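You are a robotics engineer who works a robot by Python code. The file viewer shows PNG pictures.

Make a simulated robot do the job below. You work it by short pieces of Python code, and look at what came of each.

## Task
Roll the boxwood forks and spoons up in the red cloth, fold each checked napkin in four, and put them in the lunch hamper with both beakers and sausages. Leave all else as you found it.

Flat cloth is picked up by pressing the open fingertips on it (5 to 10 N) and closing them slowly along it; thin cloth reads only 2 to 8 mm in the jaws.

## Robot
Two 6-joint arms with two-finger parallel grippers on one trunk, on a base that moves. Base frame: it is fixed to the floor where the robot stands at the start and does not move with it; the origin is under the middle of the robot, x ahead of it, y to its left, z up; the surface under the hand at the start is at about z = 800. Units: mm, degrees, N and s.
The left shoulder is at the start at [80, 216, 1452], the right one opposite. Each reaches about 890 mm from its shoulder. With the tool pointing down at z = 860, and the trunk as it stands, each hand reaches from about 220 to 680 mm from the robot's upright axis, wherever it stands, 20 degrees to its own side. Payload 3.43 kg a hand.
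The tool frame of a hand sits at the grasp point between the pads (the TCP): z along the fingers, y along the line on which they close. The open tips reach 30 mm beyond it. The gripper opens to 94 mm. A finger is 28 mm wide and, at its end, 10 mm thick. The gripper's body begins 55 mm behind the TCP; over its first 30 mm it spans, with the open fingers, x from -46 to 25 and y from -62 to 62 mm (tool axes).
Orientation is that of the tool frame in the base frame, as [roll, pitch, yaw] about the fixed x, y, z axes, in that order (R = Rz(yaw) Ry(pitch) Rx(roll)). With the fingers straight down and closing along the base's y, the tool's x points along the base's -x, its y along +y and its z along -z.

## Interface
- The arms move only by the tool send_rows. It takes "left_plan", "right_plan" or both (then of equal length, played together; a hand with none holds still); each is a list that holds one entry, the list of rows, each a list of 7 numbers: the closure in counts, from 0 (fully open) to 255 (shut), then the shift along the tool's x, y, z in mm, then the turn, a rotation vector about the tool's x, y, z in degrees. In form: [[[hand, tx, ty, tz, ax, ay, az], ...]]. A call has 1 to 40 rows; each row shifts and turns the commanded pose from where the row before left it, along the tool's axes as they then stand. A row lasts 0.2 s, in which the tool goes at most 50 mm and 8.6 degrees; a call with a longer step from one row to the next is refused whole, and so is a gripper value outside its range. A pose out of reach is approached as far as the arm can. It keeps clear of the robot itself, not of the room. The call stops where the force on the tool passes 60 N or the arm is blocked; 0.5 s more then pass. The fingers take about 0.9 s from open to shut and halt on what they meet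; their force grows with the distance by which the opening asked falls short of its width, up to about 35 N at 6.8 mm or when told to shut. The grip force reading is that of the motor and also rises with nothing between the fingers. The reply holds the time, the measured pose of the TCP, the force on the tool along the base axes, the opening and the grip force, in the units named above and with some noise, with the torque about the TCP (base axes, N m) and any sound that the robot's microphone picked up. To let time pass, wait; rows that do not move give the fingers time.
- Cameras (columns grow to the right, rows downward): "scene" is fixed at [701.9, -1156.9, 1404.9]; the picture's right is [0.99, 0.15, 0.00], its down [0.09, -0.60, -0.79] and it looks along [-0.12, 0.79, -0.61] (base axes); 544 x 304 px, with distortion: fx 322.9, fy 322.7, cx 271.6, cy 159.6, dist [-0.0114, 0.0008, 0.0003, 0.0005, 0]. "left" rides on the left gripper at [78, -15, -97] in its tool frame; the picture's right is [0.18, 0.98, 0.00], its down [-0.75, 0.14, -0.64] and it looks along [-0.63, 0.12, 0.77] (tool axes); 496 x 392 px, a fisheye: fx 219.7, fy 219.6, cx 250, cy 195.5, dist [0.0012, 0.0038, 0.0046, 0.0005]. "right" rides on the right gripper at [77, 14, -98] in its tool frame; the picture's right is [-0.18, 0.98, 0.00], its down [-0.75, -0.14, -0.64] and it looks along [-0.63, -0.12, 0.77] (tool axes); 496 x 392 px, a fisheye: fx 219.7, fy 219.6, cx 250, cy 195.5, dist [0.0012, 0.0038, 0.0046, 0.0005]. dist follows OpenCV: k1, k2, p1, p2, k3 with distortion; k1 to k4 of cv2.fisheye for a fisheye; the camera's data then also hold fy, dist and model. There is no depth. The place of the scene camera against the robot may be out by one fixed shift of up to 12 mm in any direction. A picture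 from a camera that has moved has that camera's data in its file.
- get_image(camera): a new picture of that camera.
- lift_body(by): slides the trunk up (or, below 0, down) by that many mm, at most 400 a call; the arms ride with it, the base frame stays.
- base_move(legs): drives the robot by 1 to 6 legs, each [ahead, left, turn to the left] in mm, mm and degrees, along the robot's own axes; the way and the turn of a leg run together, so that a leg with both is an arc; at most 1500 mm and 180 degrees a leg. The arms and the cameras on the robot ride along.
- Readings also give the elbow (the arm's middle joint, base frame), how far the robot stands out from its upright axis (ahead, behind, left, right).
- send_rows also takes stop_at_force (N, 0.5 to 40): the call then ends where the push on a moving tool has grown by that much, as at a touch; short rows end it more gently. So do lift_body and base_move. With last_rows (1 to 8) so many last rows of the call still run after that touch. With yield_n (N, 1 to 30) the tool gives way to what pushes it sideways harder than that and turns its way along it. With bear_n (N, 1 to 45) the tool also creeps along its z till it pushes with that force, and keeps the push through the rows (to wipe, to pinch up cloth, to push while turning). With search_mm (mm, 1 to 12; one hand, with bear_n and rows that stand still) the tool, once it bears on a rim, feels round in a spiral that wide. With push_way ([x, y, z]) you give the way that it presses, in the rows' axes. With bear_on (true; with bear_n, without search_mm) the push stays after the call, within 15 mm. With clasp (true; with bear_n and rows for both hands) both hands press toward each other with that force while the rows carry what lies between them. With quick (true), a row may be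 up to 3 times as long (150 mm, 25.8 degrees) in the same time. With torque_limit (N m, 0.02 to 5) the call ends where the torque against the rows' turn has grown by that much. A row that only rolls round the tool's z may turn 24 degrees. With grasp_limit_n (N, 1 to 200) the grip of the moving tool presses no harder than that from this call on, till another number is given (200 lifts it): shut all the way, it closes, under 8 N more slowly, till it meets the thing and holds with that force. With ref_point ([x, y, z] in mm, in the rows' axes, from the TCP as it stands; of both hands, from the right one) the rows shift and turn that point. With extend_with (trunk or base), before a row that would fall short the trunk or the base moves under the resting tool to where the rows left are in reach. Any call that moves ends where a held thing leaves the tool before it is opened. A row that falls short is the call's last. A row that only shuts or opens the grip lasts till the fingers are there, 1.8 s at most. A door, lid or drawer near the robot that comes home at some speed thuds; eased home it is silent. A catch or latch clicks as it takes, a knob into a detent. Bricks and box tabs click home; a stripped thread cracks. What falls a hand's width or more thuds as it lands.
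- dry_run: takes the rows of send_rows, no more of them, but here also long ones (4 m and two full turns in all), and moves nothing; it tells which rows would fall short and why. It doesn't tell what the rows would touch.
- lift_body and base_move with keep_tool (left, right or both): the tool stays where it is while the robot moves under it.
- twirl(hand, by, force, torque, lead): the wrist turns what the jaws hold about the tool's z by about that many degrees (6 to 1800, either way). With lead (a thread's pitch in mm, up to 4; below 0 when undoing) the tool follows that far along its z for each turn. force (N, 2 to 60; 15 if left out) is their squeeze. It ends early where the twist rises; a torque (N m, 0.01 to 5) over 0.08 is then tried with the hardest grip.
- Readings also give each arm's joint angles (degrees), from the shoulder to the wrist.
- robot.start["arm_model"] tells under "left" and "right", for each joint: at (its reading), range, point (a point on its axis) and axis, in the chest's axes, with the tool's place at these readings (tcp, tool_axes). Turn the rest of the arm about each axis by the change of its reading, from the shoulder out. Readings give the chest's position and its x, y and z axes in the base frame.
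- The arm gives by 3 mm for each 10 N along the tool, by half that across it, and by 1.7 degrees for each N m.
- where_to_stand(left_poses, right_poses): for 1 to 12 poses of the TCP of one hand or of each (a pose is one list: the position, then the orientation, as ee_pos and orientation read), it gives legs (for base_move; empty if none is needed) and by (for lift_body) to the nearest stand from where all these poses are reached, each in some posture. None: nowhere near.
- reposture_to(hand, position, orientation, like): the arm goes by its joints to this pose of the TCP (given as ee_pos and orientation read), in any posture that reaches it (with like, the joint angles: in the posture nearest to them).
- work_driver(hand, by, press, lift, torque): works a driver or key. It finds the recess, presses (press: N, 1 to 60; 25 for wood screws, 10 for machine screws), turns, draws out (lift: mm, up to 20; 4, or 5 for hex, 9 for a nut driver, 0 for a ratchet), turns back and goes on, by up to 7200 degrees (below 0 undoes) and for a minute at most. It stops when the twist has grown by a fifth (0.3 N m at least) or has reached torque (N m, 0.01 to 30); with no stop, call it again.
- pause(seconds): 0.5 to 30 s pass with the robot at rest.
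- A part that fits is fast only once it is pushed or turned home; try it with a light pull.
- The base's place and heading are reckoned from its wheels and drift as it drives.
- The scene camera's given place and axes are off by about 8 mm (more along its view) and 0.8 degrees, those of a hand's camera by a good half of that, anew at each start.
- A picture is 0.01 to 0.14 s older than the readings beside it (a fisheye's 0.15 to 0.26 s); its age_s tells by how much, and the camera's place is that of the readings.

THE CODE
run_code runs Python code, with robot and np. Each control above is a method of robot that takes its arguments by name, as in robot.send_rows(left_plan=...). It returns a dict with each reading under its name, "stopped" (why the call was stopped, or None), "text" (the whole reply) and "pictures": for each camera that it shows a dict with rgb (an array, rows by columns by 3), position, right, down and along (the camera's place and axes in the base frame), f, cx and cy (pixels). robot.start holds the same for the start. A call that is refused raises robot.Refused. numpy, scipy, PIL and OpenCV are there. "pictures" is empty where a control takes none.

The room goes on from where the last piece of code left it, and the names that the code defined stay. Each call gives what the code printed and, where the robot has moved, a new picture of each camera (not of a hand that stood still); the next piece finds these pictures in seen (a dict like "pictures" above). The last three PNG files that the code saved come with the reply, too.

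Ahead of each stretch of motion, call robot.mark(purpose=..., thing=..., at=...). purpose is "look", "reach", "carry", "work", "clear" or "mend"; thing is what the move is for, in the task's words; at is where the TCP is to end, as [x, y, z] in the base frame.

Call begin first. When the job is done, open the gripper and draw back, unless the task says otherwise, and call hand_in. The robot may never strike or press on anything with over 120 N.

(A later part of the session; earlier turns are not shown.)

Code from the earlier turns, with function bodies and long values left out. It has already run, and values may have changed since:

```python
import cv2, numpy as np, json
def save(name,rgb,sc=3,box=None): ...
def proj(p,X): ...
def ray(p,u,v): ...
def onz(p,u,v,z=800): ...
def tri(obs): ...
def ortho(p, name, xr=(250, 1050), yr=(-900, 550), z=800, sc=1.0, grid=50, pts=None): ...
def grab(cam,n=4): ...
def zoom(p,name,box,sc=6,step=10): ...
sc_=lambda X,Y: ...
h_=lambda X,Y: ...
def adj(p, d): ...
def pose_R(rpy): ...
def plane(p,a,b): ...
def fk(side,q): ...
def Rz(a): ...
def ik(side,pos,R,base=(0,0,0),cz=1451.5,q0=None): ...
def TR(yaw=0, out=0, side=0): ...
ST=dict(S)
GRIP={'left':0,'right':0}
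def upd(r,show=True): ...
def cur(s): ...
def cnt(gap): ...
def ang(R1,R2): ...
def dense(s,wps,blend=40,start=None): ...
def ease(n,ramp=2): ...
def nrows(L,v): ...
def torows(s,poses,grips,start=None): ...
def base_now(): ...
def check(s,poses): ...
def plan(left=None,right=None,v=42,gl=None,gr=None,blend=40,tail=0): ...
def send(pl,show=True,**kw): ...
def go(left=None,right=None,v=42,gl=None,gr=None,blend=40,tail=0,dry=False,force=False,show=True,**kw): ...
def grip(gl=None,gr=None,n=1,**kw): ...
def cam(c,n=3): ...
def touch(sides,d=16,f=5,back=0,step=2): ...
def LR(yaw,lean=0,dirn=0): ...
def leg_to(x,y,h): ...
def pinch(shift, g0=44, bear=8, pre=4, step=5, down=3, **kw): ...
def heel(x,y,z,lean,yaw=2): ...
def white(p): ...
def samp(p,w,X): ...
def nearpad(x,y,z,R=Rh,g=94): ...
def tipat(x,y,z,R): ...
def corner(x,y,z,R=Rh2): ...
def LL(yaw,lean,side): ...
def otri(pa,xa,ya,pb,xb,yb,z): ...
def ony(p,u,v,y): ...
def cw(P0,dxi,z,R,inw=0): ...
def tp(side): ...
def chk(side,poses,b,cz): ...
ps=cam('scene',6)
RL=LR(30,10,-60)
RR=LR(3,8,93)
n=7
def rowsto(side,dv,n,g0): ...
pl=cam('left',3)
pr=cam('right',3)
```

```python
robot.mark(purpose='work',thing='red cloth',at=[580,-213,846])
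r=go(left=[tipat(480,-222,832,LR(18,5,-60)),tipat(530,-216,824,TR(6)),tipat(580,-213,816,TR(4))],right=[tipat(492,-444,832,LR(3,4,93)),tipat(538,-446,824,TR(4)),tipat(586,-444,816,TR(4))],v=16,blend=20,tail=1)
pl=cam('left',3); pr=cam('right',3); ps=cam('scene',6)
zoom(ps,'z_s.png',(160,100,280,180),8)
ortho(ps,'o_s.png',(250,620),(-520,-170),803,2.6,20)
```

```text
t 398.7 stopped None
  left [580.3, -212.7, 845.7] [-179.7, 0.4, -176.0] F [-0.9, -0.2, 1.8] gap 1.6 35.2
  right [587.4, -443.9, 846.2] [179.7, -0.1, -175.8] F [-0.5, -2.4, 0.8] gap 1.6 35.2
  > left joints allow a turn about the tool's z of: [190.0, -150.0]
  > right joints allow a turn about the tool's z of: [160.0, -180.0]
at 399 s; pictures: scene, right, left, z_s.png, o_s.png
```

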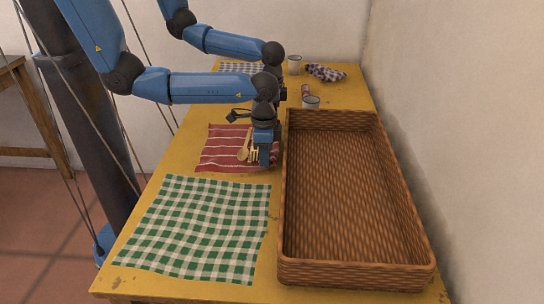

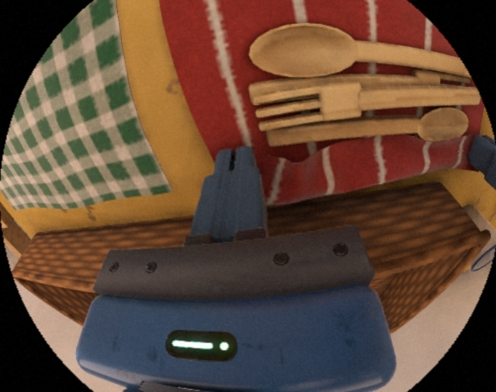

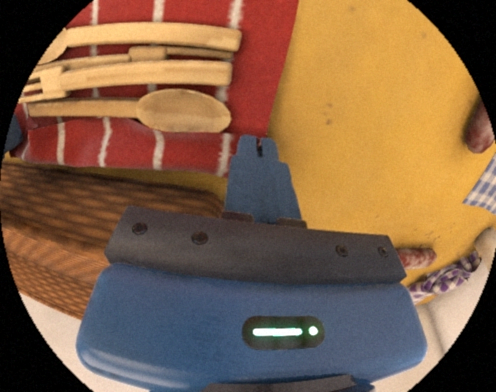

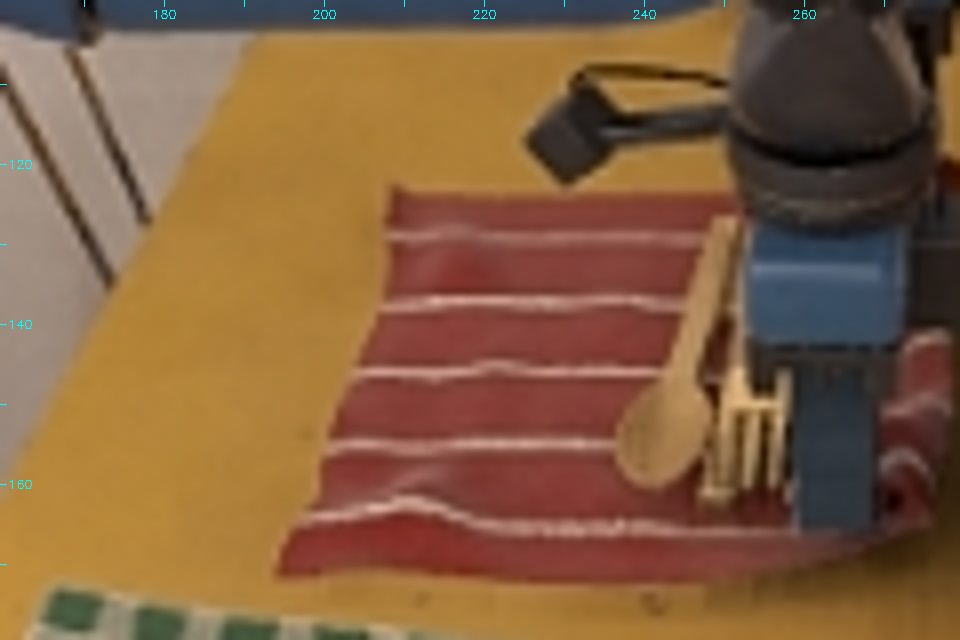

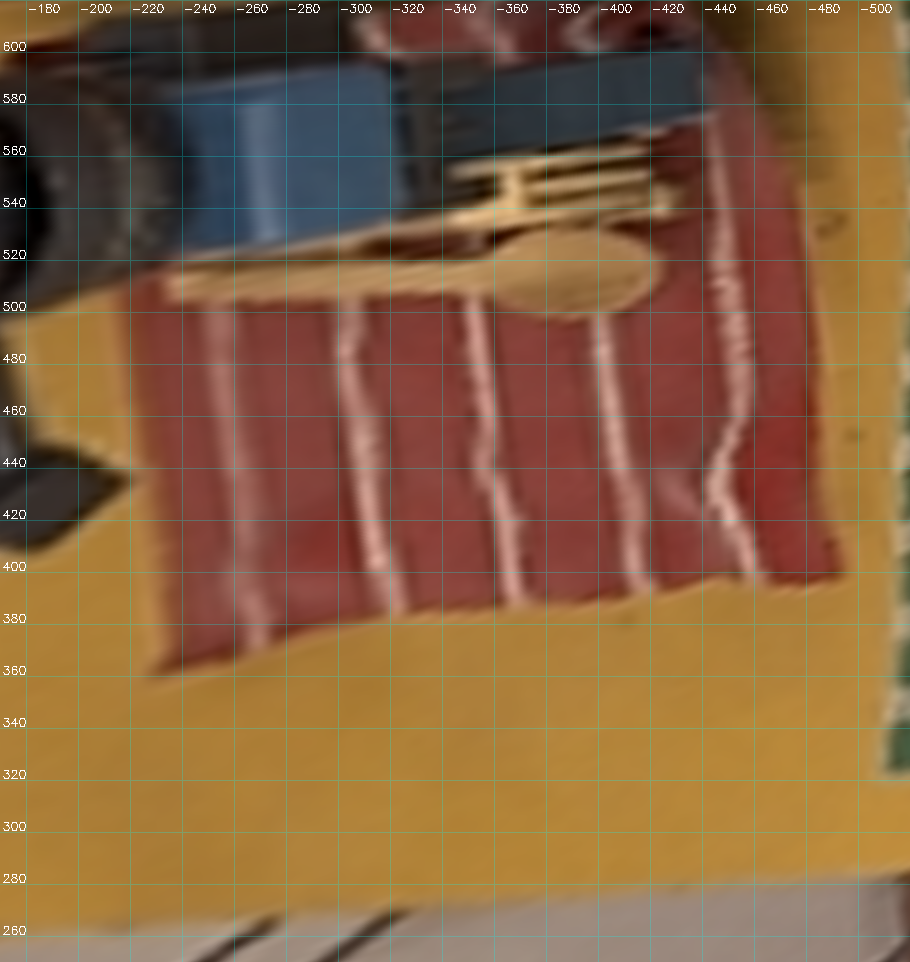

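```python
robot.mark(purpose='work',thing='red cloth',at=[526,-214,906])
r=go(left=[tipat(572,-213,842,TR(4)),tipat(550,-213,868,TR(4)),tipat(526,-214,877,TR(4))],right=[tipat(582,-444,844,TR(4)),tipat(566,-444,872,TR(4)),tipat(546,-445,884,TR(4))],v=12,blend=15,tail=1)
pl=cam('left',3); pr=cam('right',3); ps=cam('scene',6)
zoom(ps,'z_s.png',(190,100,290,180),9)
zoom(pl,'z_l.png',(40,0,340,220),3)
zoom(pr,'z_r.png',(170,0,470,220),3)
```

```text
t 401.2 stopped None
  left [526.3, -214.8, 907.2] [179.9, 0.0, -176.0] F [2.8, -0.1, 0.1] gap 1.6 35.0
  right [545.1, -444.7, 914.0] [-179.8, 0.0, -176.3] F [0.5, -2.9, 0.2] gap 1.6 34.5
  > left joints allow a turn about the tool's z of: [190.0, -150.0]
  > right joints allow a turn about the tool's z of: [160.0, -180.0]
at 402 s; pictures: scene, right, left, z_s.png, z_l.png, z_r.png
```

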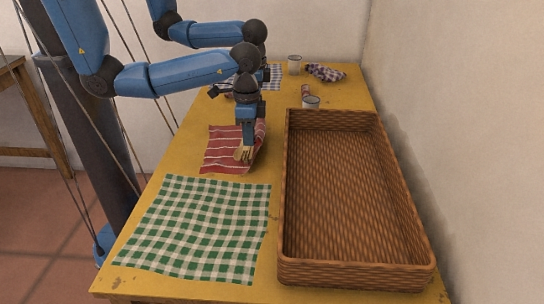

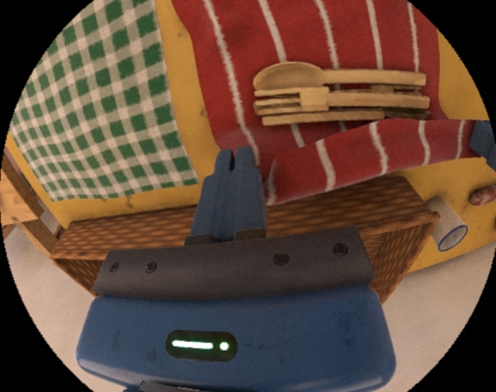

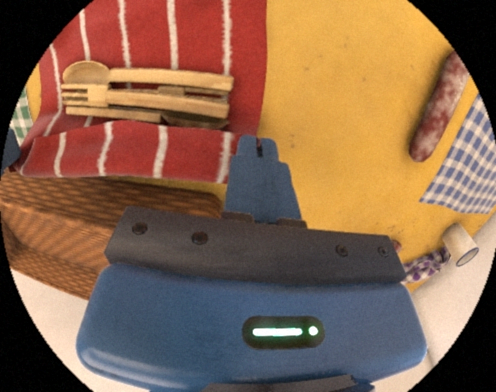

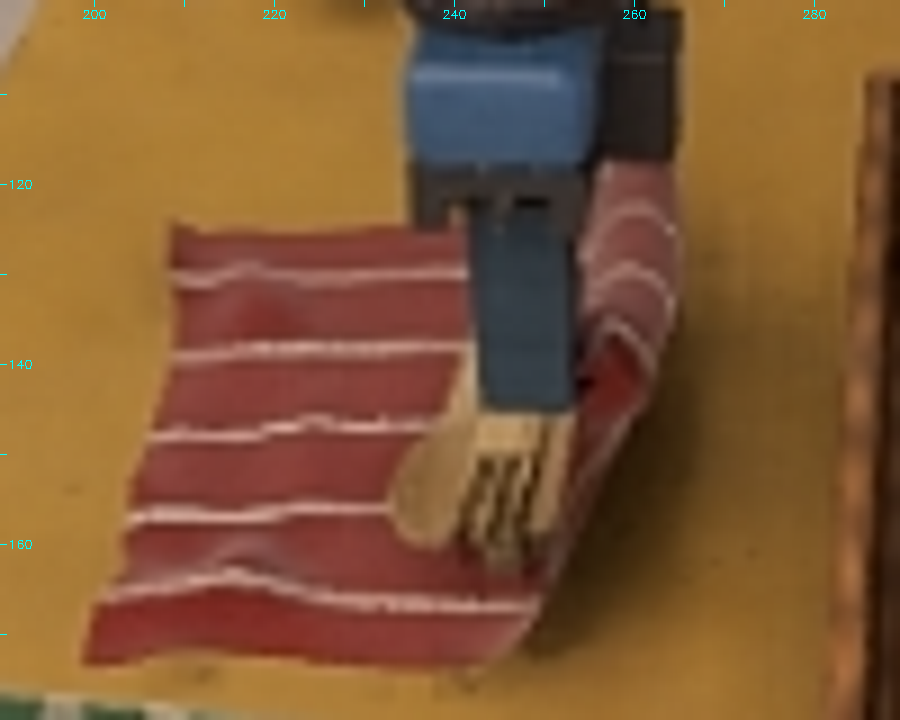

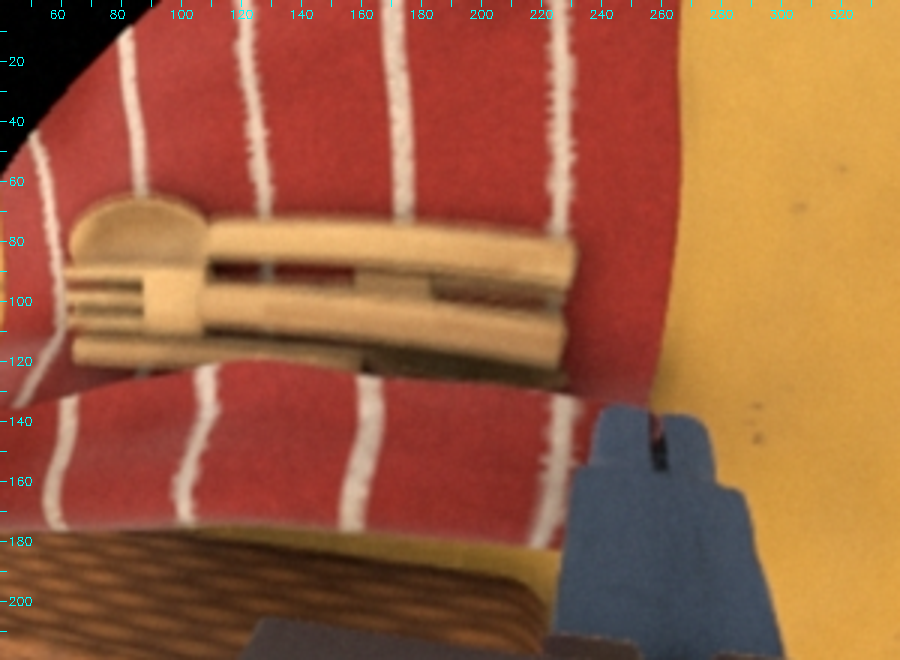

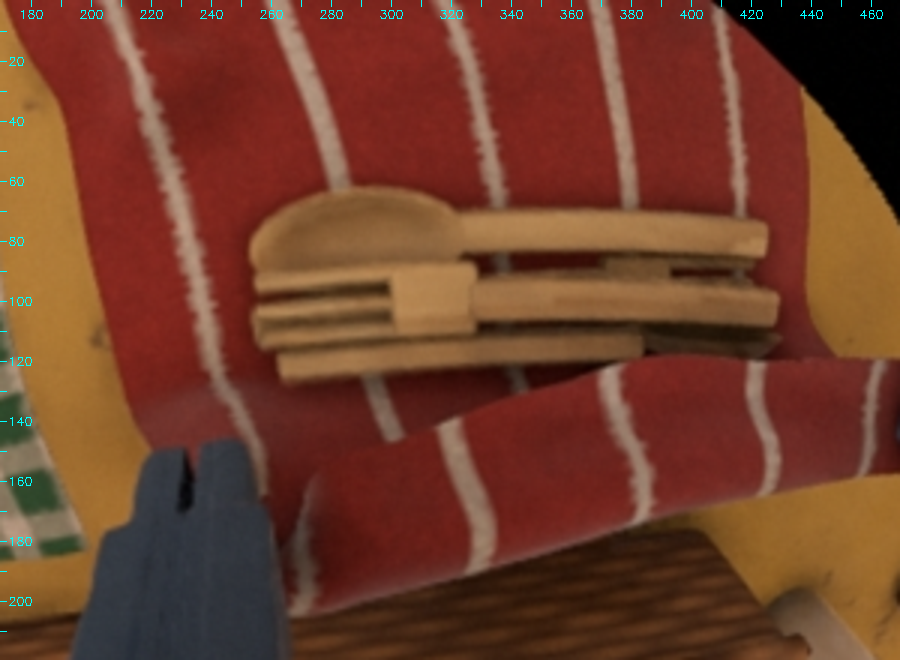

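```python
print(np.round(onz(pl,230,79,812)),np.round(onz(pl,228,127,815)),np.round(onz(pr,285,62,812)),np.round(onz(pr,263,127,812)))
robot.mark(purpose='work',thing='red cloth',at=[455,-215,840])
L=[tipat(498,-214,872,LR(4,6,4)),tipat(476,-215,848,LR(4,16,4)),tipat(468,-215,826,LR(4,26,4)),tipat(470,-215,816,LR(4,28,4))]
R=[tipat(506,-445,876,LR(4,6,4)),tipat(480,-446,850,LR(4,16,4)),tipat(471,-446,826,LR(4,26,4)),tipat(473,-446,816,LR(4,28,4))]
r=go(left=L,right=R,v=12,blend=12,tail=1)
pl=cam('left',3); pr=cam('right',3); ps=cam('scene',6)
zoom(ps,'z_s.png',(180,100,280,180),9)
zoom(pl,'z_l.png',(40,20,340,240),3)
zoom(pr,'z_r.png',(170,20,470,240),3)
```

```text
[ 489. -246.  812.] [ 534. -238.  815.] [ 486. -401.  812.] [ 548. -426.  812.]
t 405.6 stopped None
  left [455.8, -215.8, 842.9] [179.9, 27.6, -176.4] F [0.2, 0.1, 2.4] gap 1.6 34.8
  right [458.7, -446.8, 842.2] [179.6, 28.0, -175.9] F [-1.7, -1.9, 2.7] gap 1.6 34.8
  > left joints allow a turn about the tool's z of: [210.0, -120.0]
  > right joints allow a turn about the tool's z of: [140.0, -200.0]
at 406 s; pictures: scene, right, left, z_s.png, z_l.png, z_r.png
```

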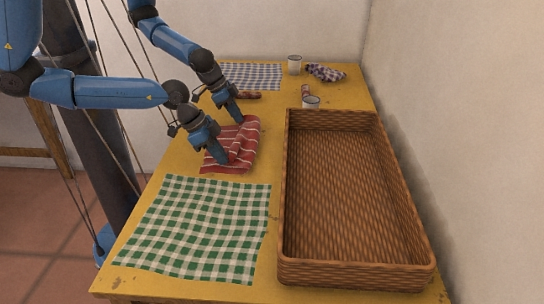

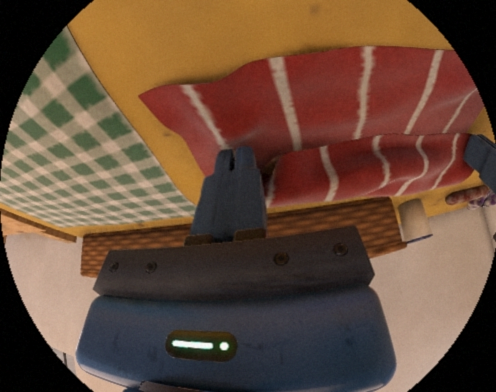

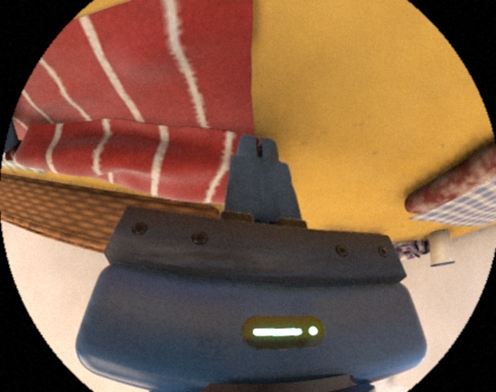

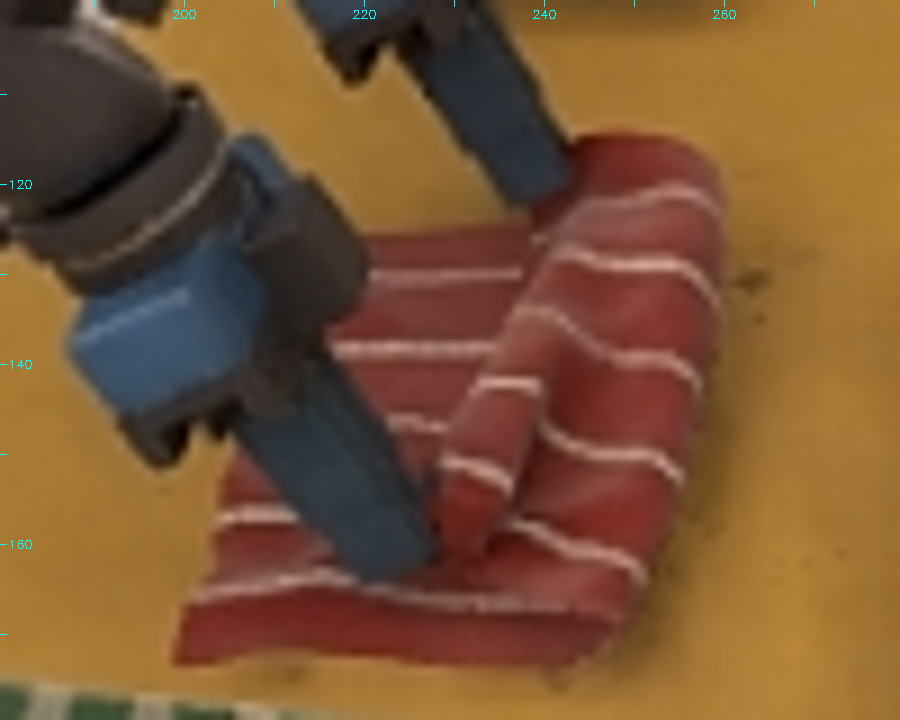

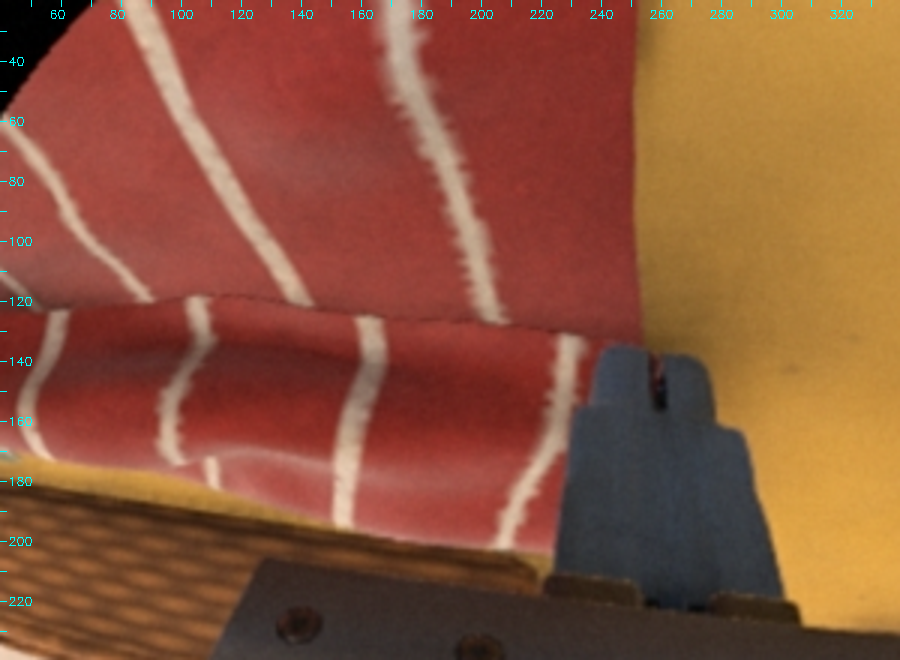

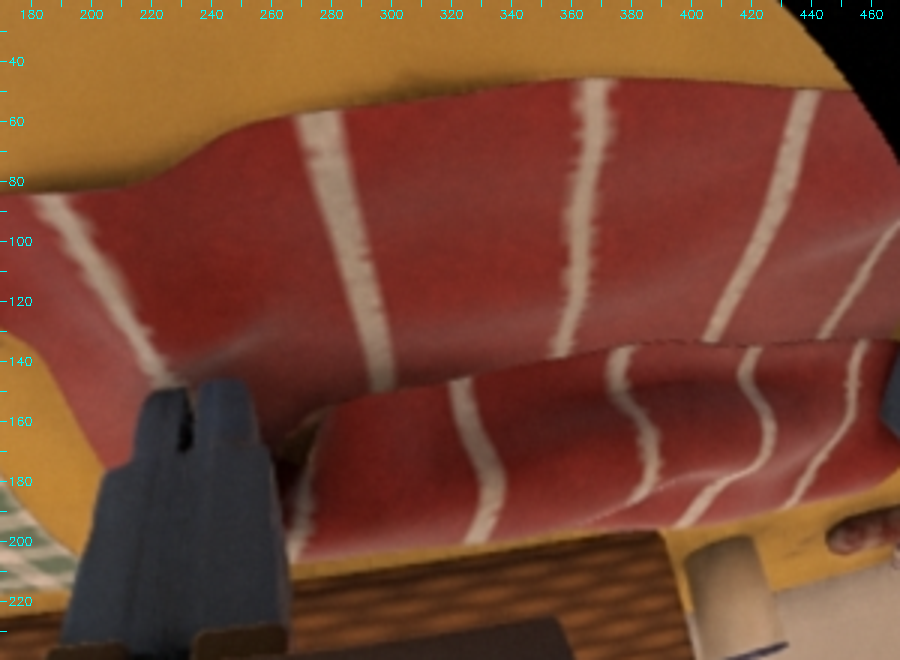

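```python
robot.mark(purpose='clear',thing='red cloth',at=[400,-255,880])
r=grip(gl=cnt(16),gr=cnt(16))
robot.mark(purpose='reach',thing='red cloth',at=[392,-268,875])
r=go(left=[tipat(456,-213,838,LR(4,26,4)),tipat(420,-240,858,LR(6,10,4)),tipat(392,-268,848,TR(10))],right=[tipat(459,-449,838,LR(4,26,4)),tipat(440,-448,858,LR(5,10,4)),tipat(424,-446,848,TR(6))],v=28,blend=15,gl=lambda u:cnt(16 if u<0.35 else 52),gr=lambda u:cnt(16 if u<0.35 else 52))
pl=cam('left',3); pr=cam('right',3); ps=cam('scene',6)
zoom(ps,'z_s.png',(180,100,280,180),9)
ortho(pr,'o_r.png',(330,580),(-530,-190),803,3,20)
ortho(pl,'o_l.png',(330,580),(-530,-190),803,3,20)
```

```text
t 406.7 stopped None
  left [456.1, -215.9, 842.5] [179.9, 27.9, -175.9] F [0.0, -0.6, 1.3] gap 15.7 0.2
  right [458.9, -446.8, 841.9] [179.6, 28.0, -175.9] F [-1.5, -1.9, 2.9] gap 15.7 0.1
  > left joints allow a turn about the tool's z of: [210.0, -120.0]
  > right joints allow a turn about the tool's z of: [140.0, -200.0]
t 409.1 stopped None
  left [391.3, -267.7, 878.9] [179.8, 0.1, -170.3] F [2.1, -0.4, 0.9] gap 51.5 0.1
  right [424.0, -445.7, 878.6] [-179.7, 0.0, -174.0] F [1.1, -2.7, -1.4] gap 51.5 0.1
  > left joints allow a turn about the tool's z of: [220.0, -120.0]
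  > right joints allow a turn about the tool's z of: [150.0, -180.0]
at 409 s; pictures: scene, right, left, z_s.png, o_r.png, o_l.png
```

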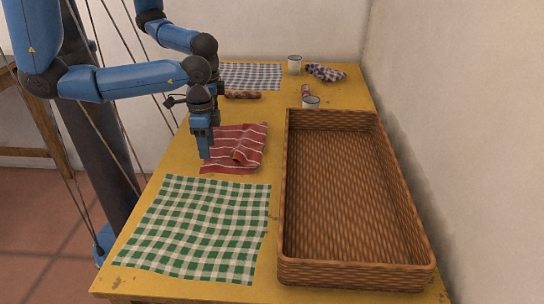

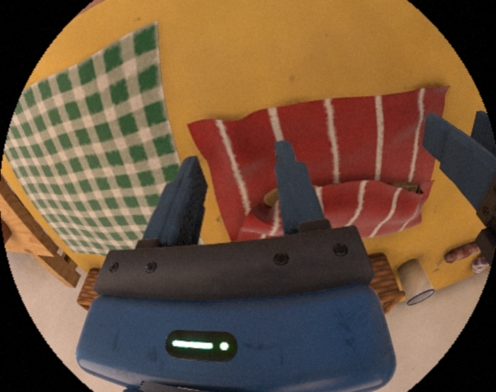

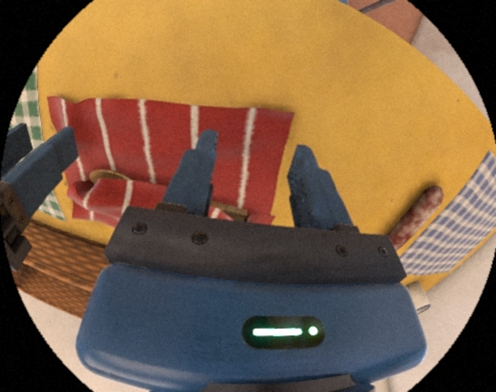

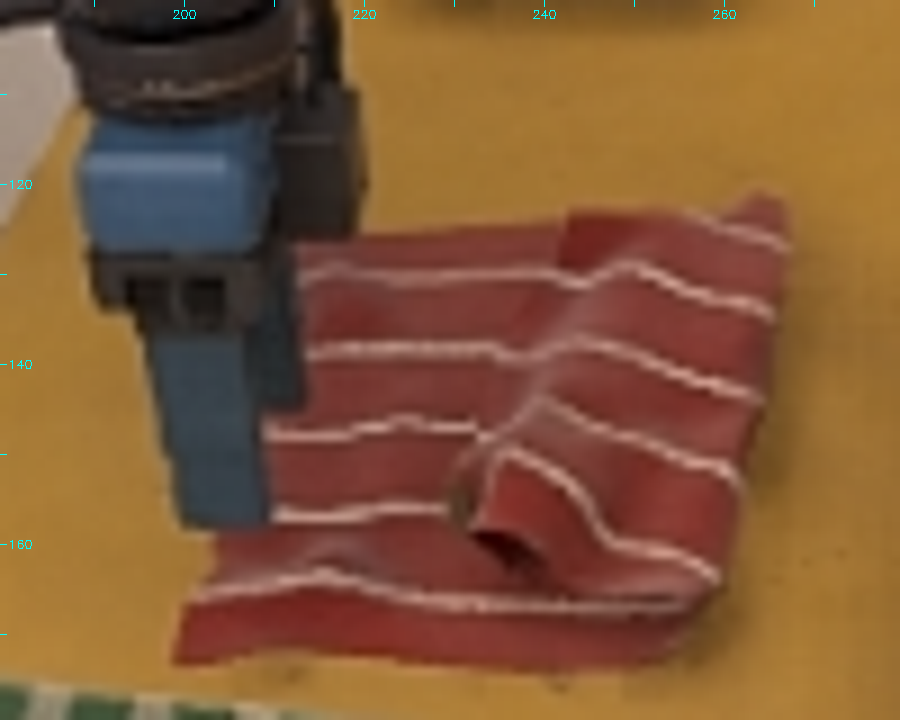

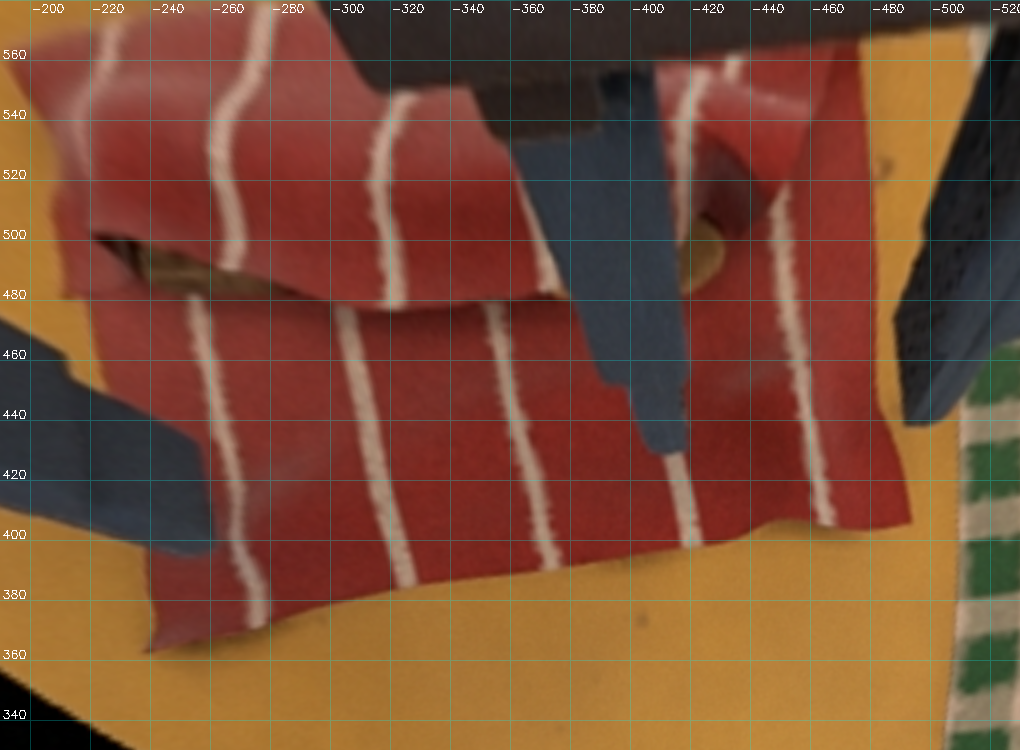

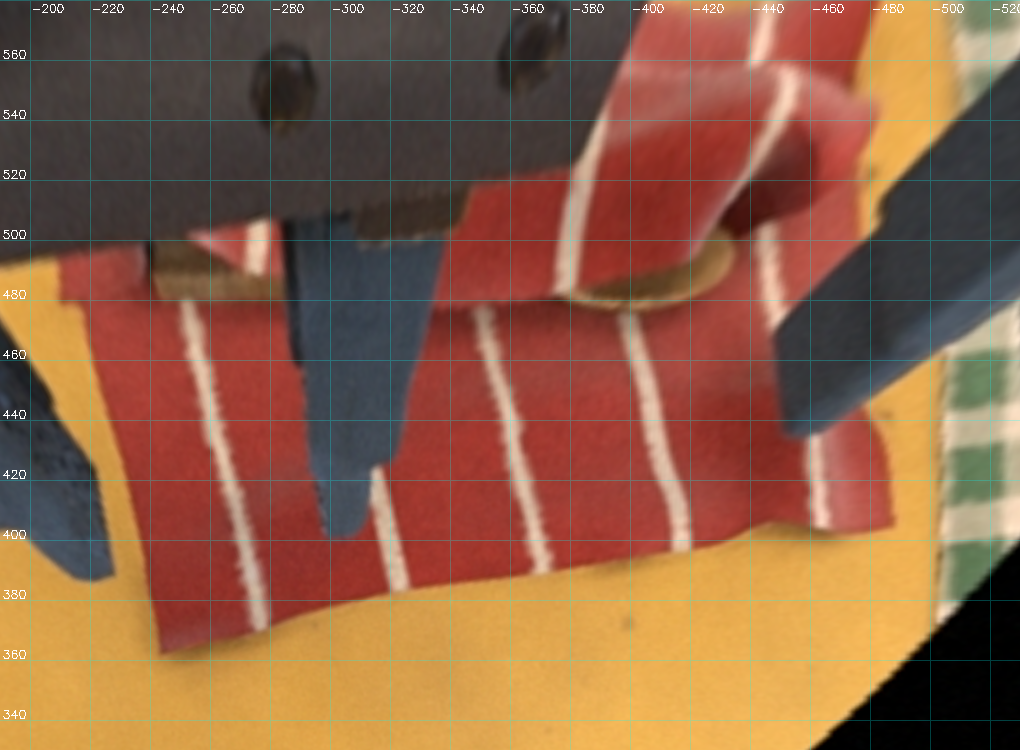

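```python
b,cz=base_now(); print(b,cz)
for c in (1456,1478,1495):
    print(c)
    for side,yaw,y,pts in (('left',-82,-258,[(335,812),(432,888),(470,875),(494,845),(496,830),(520,836)]),('right',97,-464,[(372,812),(436,862),(460,853),(472,835),(474,828),(500,834)])):
        print(' ',side,[(x,z,max([l for l in (0,10,20,25,30,35,40,45,50,55) if chk(side,[tipat(x,y,z,LR(yaw,l,186))],b,c)[0][2]<0.5] or [-1])) for x,z in pts])
```

```text
[120.7, -322.9, 3.3] 1456.4
1456
  left [(335, 812, 40), (432, 888, 10), (470, 875, 20), (494, 845, 45), (496, 830, 45), (520, 836, 40)]
  right [(372, 812, 30), (436, 862, 10), (460, 853, 20), (472, 835, 25), (474, 828, 55), (500, 834, 25)]
1478
  left [(335, 812, 55), (432, 888, 20), (470, 875, 55), (494, 845, 45), (496, 830, 40), (520, 836, 35)]
  right [(372, 812, 40), (436, 862, 20), (460, 853, 25), (472, 835, 50), (474, 828, 50), (500, 834, 45)]
1495
  left [(335, 812, 55), (432, 888, 25), (470, 875, 50), (494, 845, 40), (496, 830, 40), (520, 836, 35)]
  right [(372, 812, 55), (436, 862, 25), (460, 853, 55), (472, 835, 50), (474, 828, 45), (500, 834, 45)]
at 409 s; pictures: none, as the robot has not moved
```

```python
robot.mark(purpose='reach',thing='red cloth',at=[379,-260,831])
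upd(robot.lift_body(by=22))
RL=LR(-77,3,13); RR=LR(93,3,3)
r=go(left=[tipat(383,-262,845,LR(-60,2,13)),tipat(378,-260,806,RL)],right=[tipat(418,-464,845,LR(78,2,3)),tipat(414,-468,806,RR)],v=22,blend=15,gl=cnt(36),gr=cnt(36),tail=1)
r=pinch({'left':(9,2),'right':(9,0.5)},g0=36,bear=7,step=4,down=3)
pl=cam('left',3); pr=cam('right',3)
zoom(pl,'z_l.png',(160,60,380,240),4)
zoom(pr,'z_r.png',(120,60,340,240),4)
```

```text
t 410.0 stopped None
  left [391.8, -267.7, 900.0] [179.8, 0.1, -170.4] F [1.9, 0.0, 0.0] gap 51.5 0.1
  right [424.4, -445.8, 899.8] [-179.7, 0.0, -174.1] F [0.7, -2.5, 0.4] gap 51.5 0.1
t 415.1 stopped None
  left [376.0, -260.8, 836.3] [177.4, 0.3, 103.2] F [0.9, 0.7, 2.3] gap 35.5 0.1
  right [412.1, -467.8, 837.2] [-176.9, 0.0, -87.1] F [-1.5, -4.1, 1.6] gap 35.5 0.1
  > left joints allow a turn about the tool's z of: [130.0, -200.0]
  > right joints allow a turn about the tool's z of: [240.0, -90.0]
t 418.1 stopped None
  left [384.7, -259.0, 831.0] [177.0, 0.2, 102.9] F [-0.5, -2.3, 6.8] gap 5.8 3.9
  right [421.8, -467.5, 831.3] [-176.8, 0.1, -87.0] F [-0.2, -2.6, 3.6] gap 1.9 12.9
  > left joints allow a turn about the tool's z of: [130.0, -200.0]
  > right joints allow a turn about the tool's z of: [240.0, -90.0]
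at 418 s; pictures: scene, right, left, z_l.png, z_r.png
```

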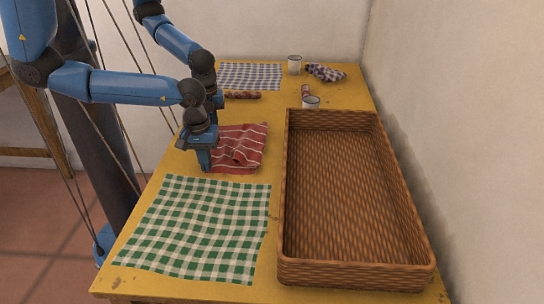

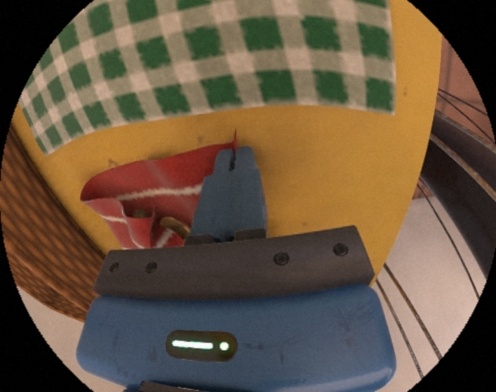

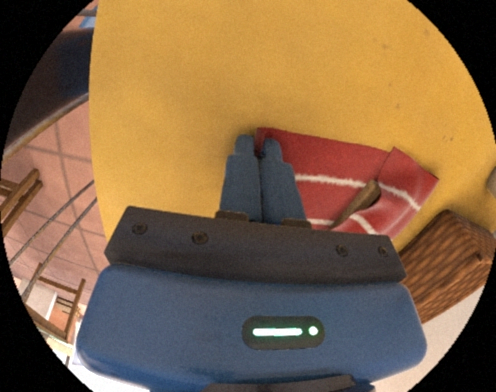

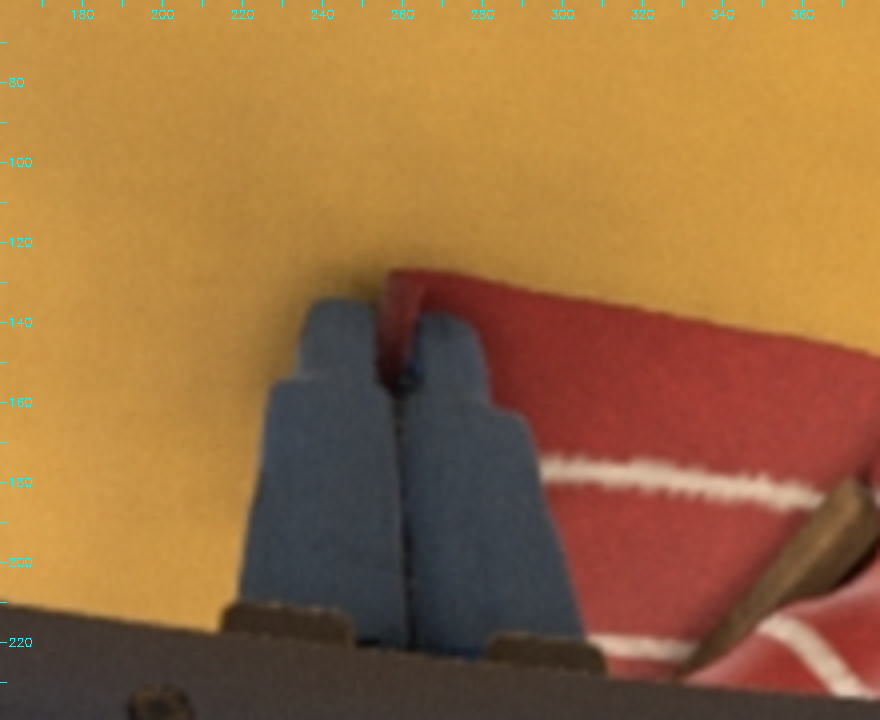

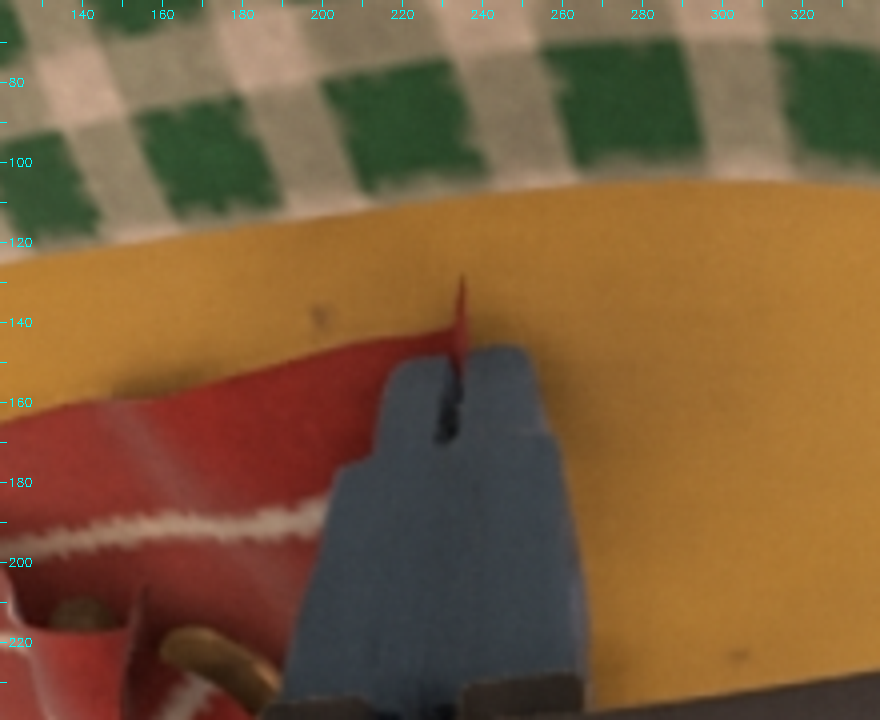

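```python
robot.mark(purpose='work',thing='red cloth',at=[520,-252,863])
r=go(left=[tipat(378,-260,809,RL),tipat(341,-264,810,LR(-79,0,13))],right=[tipat(416,-467,809,RR),tipat(378,-468,810,LR(97,0,3))],v=12,blend=5,tail=1)
if ST['left_finger_gap']>0.6 and ST['right_finger_gap']>0.6:
    L=[tipat(x,y,z,LR(-80,l,188)) for x,y,z,l in [(360,-262,850,0),(398,-259,882,4),(434,-256,891,12),(472,-253,880,24),(497,-251,854,36),(502,-251,840,40)]]
    R=[tipat(x,y,z,LR(92,l,184)) for x,y,z,l in [(392,-466,838,0),(418,-464,861,4),(440,-463,868,12),(464,-461,861,24),(479,-460,843,36),(483,-460,830,40)]]
    r=go(left=L,right=R,v=14,blend=14,tail=1)
pl=cam('left',3); pr=cam('right',3); ps=cam('scene',6)
zoom(ps,'z_s.png',(180,100,280,180),9)
zoom(pl,'z_l.png',(120,40,380,240),4)
zoom(pr,'z_r.png',(120,60,380,260),4)
```

```text
t 419.9 stopped None
  left [341.7, -263.3, 838.7] [-179.8, -0.1, 101.6] F [2.2, -0.1, 0.3] gap 1.6 35.2
  right [377.8, -468.3, 837.9] [179.9, 0.2, -83.3] F [-0.3, -4.5, 1.2] gap 1.9 12.5
  > left joints allow a turn about the tool's z of: [140.0, -200.0]
  > right joints allow a turn about the tool's z of: [250.0, -90.0]
ik right worst 3.5 [  -8.    16.3    0.    56.3    5.1 -112.3  -80.5] elbow z 1113.0 rows 24
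Traceback (most recent call last):
  File "code140", line 6, in <module>
    r=go(left=L,right=R,v=14,blend=14,tail=1)
  File "code8", line 77, in go
    if bad and not force: raise Exception('ik trouble')
                          ^^^^^^^^^^^^^^^^^^^^^^^^^^^^^
Exception: ik trouble
at 420 s; pictures: scene, right, left
```

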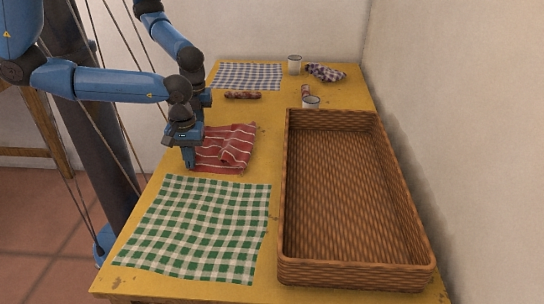

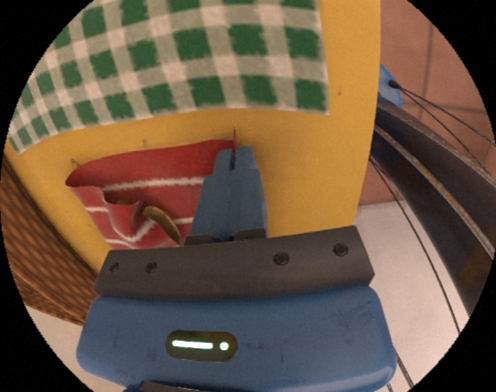

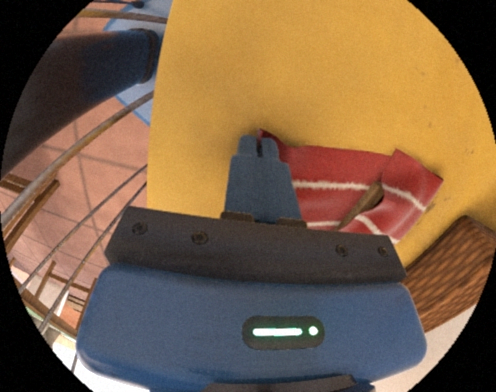

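```python
pl=cam('left',3); pr=cam('right',3); ps=cam('scene',6)
ortho(pl,'o_l.png',(320,560),(-400,-180),808,3.4,20)
ortho(pr,'o_r.png',(320,560),(-520,-300),808,3.4,20)
zoom(ps,'z_s.png',(170,100,270,180),9)
```

```text
at 420 s; pictures: o_l.png, o_r.png, z_s.png
```

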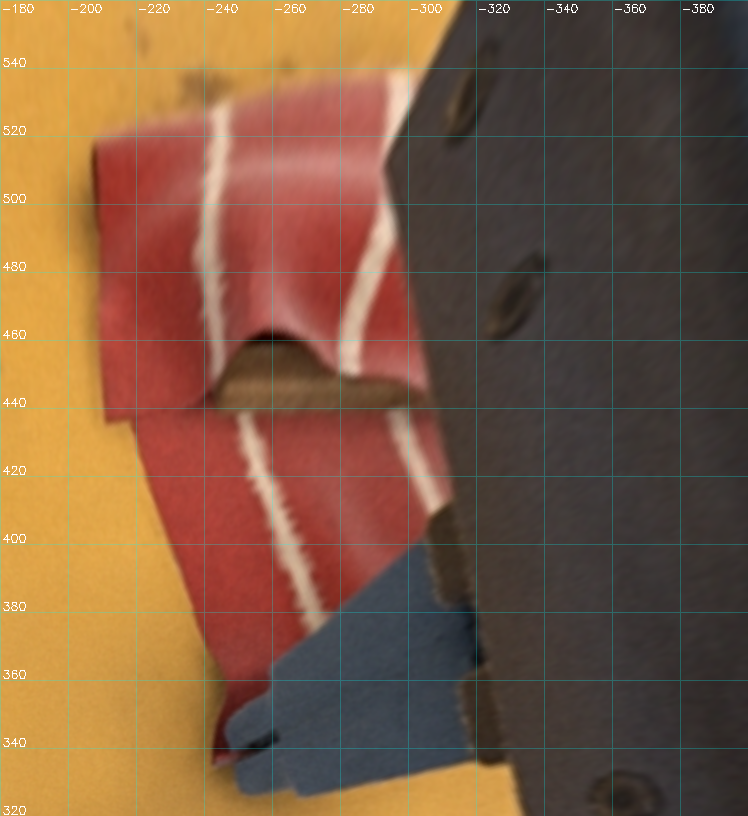

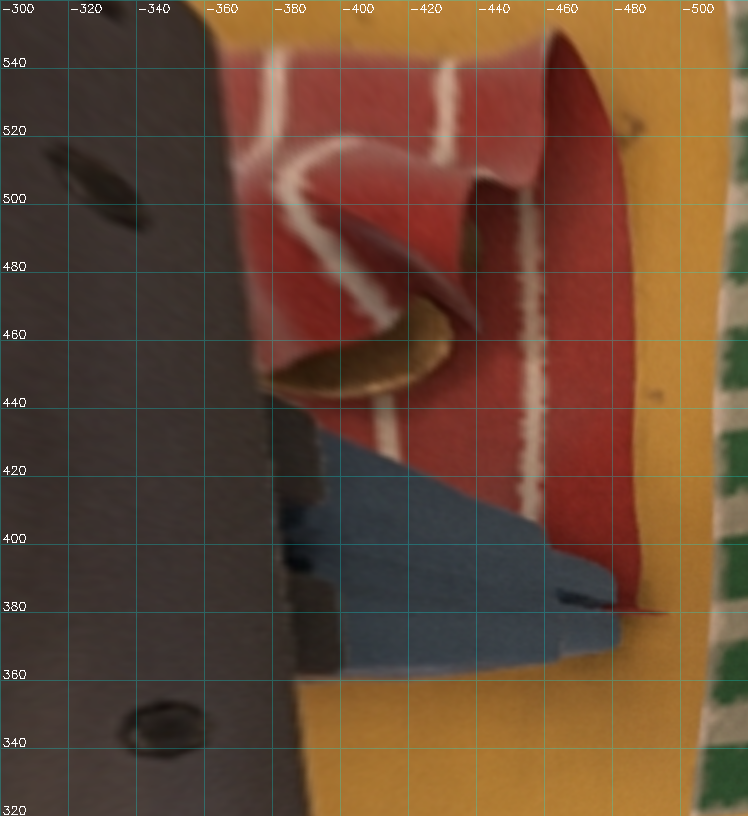

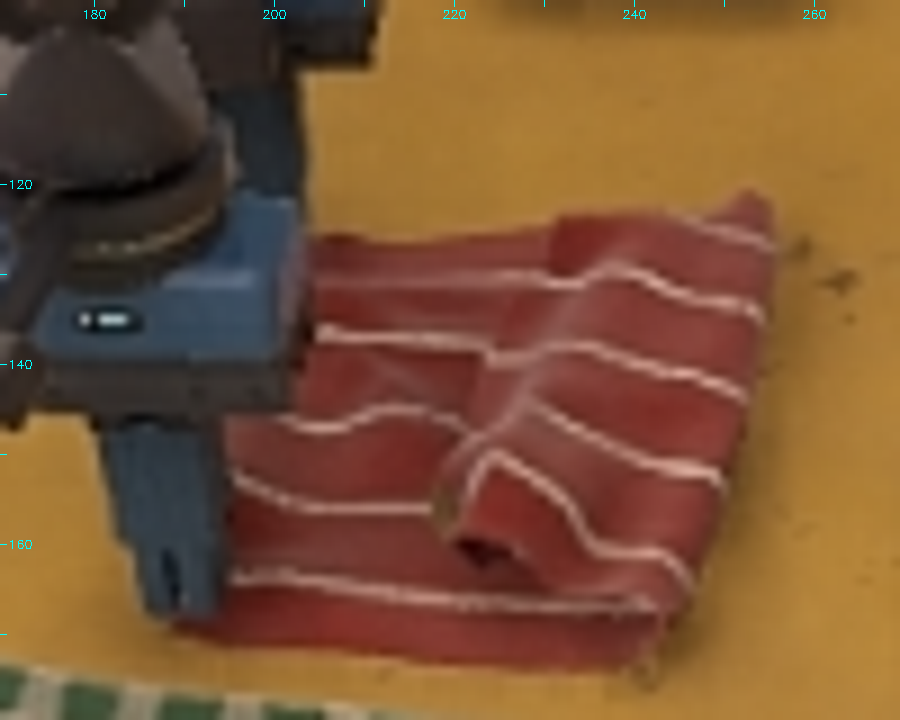

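```python
robot.mark(purpose='work',thing='red cloth',at=[530,-243,866])
L=[tipat(x,y,z,LR(-82,l,186)) for x,y,z,l in [(362,-260,852,0),(404,-254,888,3),(440,-249,898,9),(480,-246,886,19),(506,-245,858,31),(512,-245,842,37)]]
R=[tipat(x,y,z,LR(92,l,184)) for x,y,z,l in [(395,-467,842,0),(424,-466,870,3),(450,-465,878,9),(478,-464,869,18),(495,-463,849,28),(499,-463,831,37)]]
r=go(left=L,right=R,v=14,blend=14,tail=1)
pl=cam('left',3); pr=cam('right',3); ps=cam('scene',6)
zoom(ps,'z_s.png',(180,100,280,180),9)
zoom(pl,'z_l.png',(120,40,380,240),4)
zoom(pr,'z_r.png',(120,60,380,260),4)
```

```text
t 425.3 stopped None
  left [529.4, -244.9, 865.3] [-143.0, -1.3, 97.6] F [3.8, -3.8, 0.5] gap 1.6 35.3
  right [516.6, -460.4, 855.2] [142.9, -1.5, -87.4] F [-0.6, 0.0, 2.2] gap 1.9 12.5
  > left joints allow a turn about the tool's z of: [100.0, -240.0]
  > right joints allow a turn about the tool's z of: [250.0, -90.0]
at 425 s; pictures: scene, right, left, z_s.png, z_l.png, z_r.png
```

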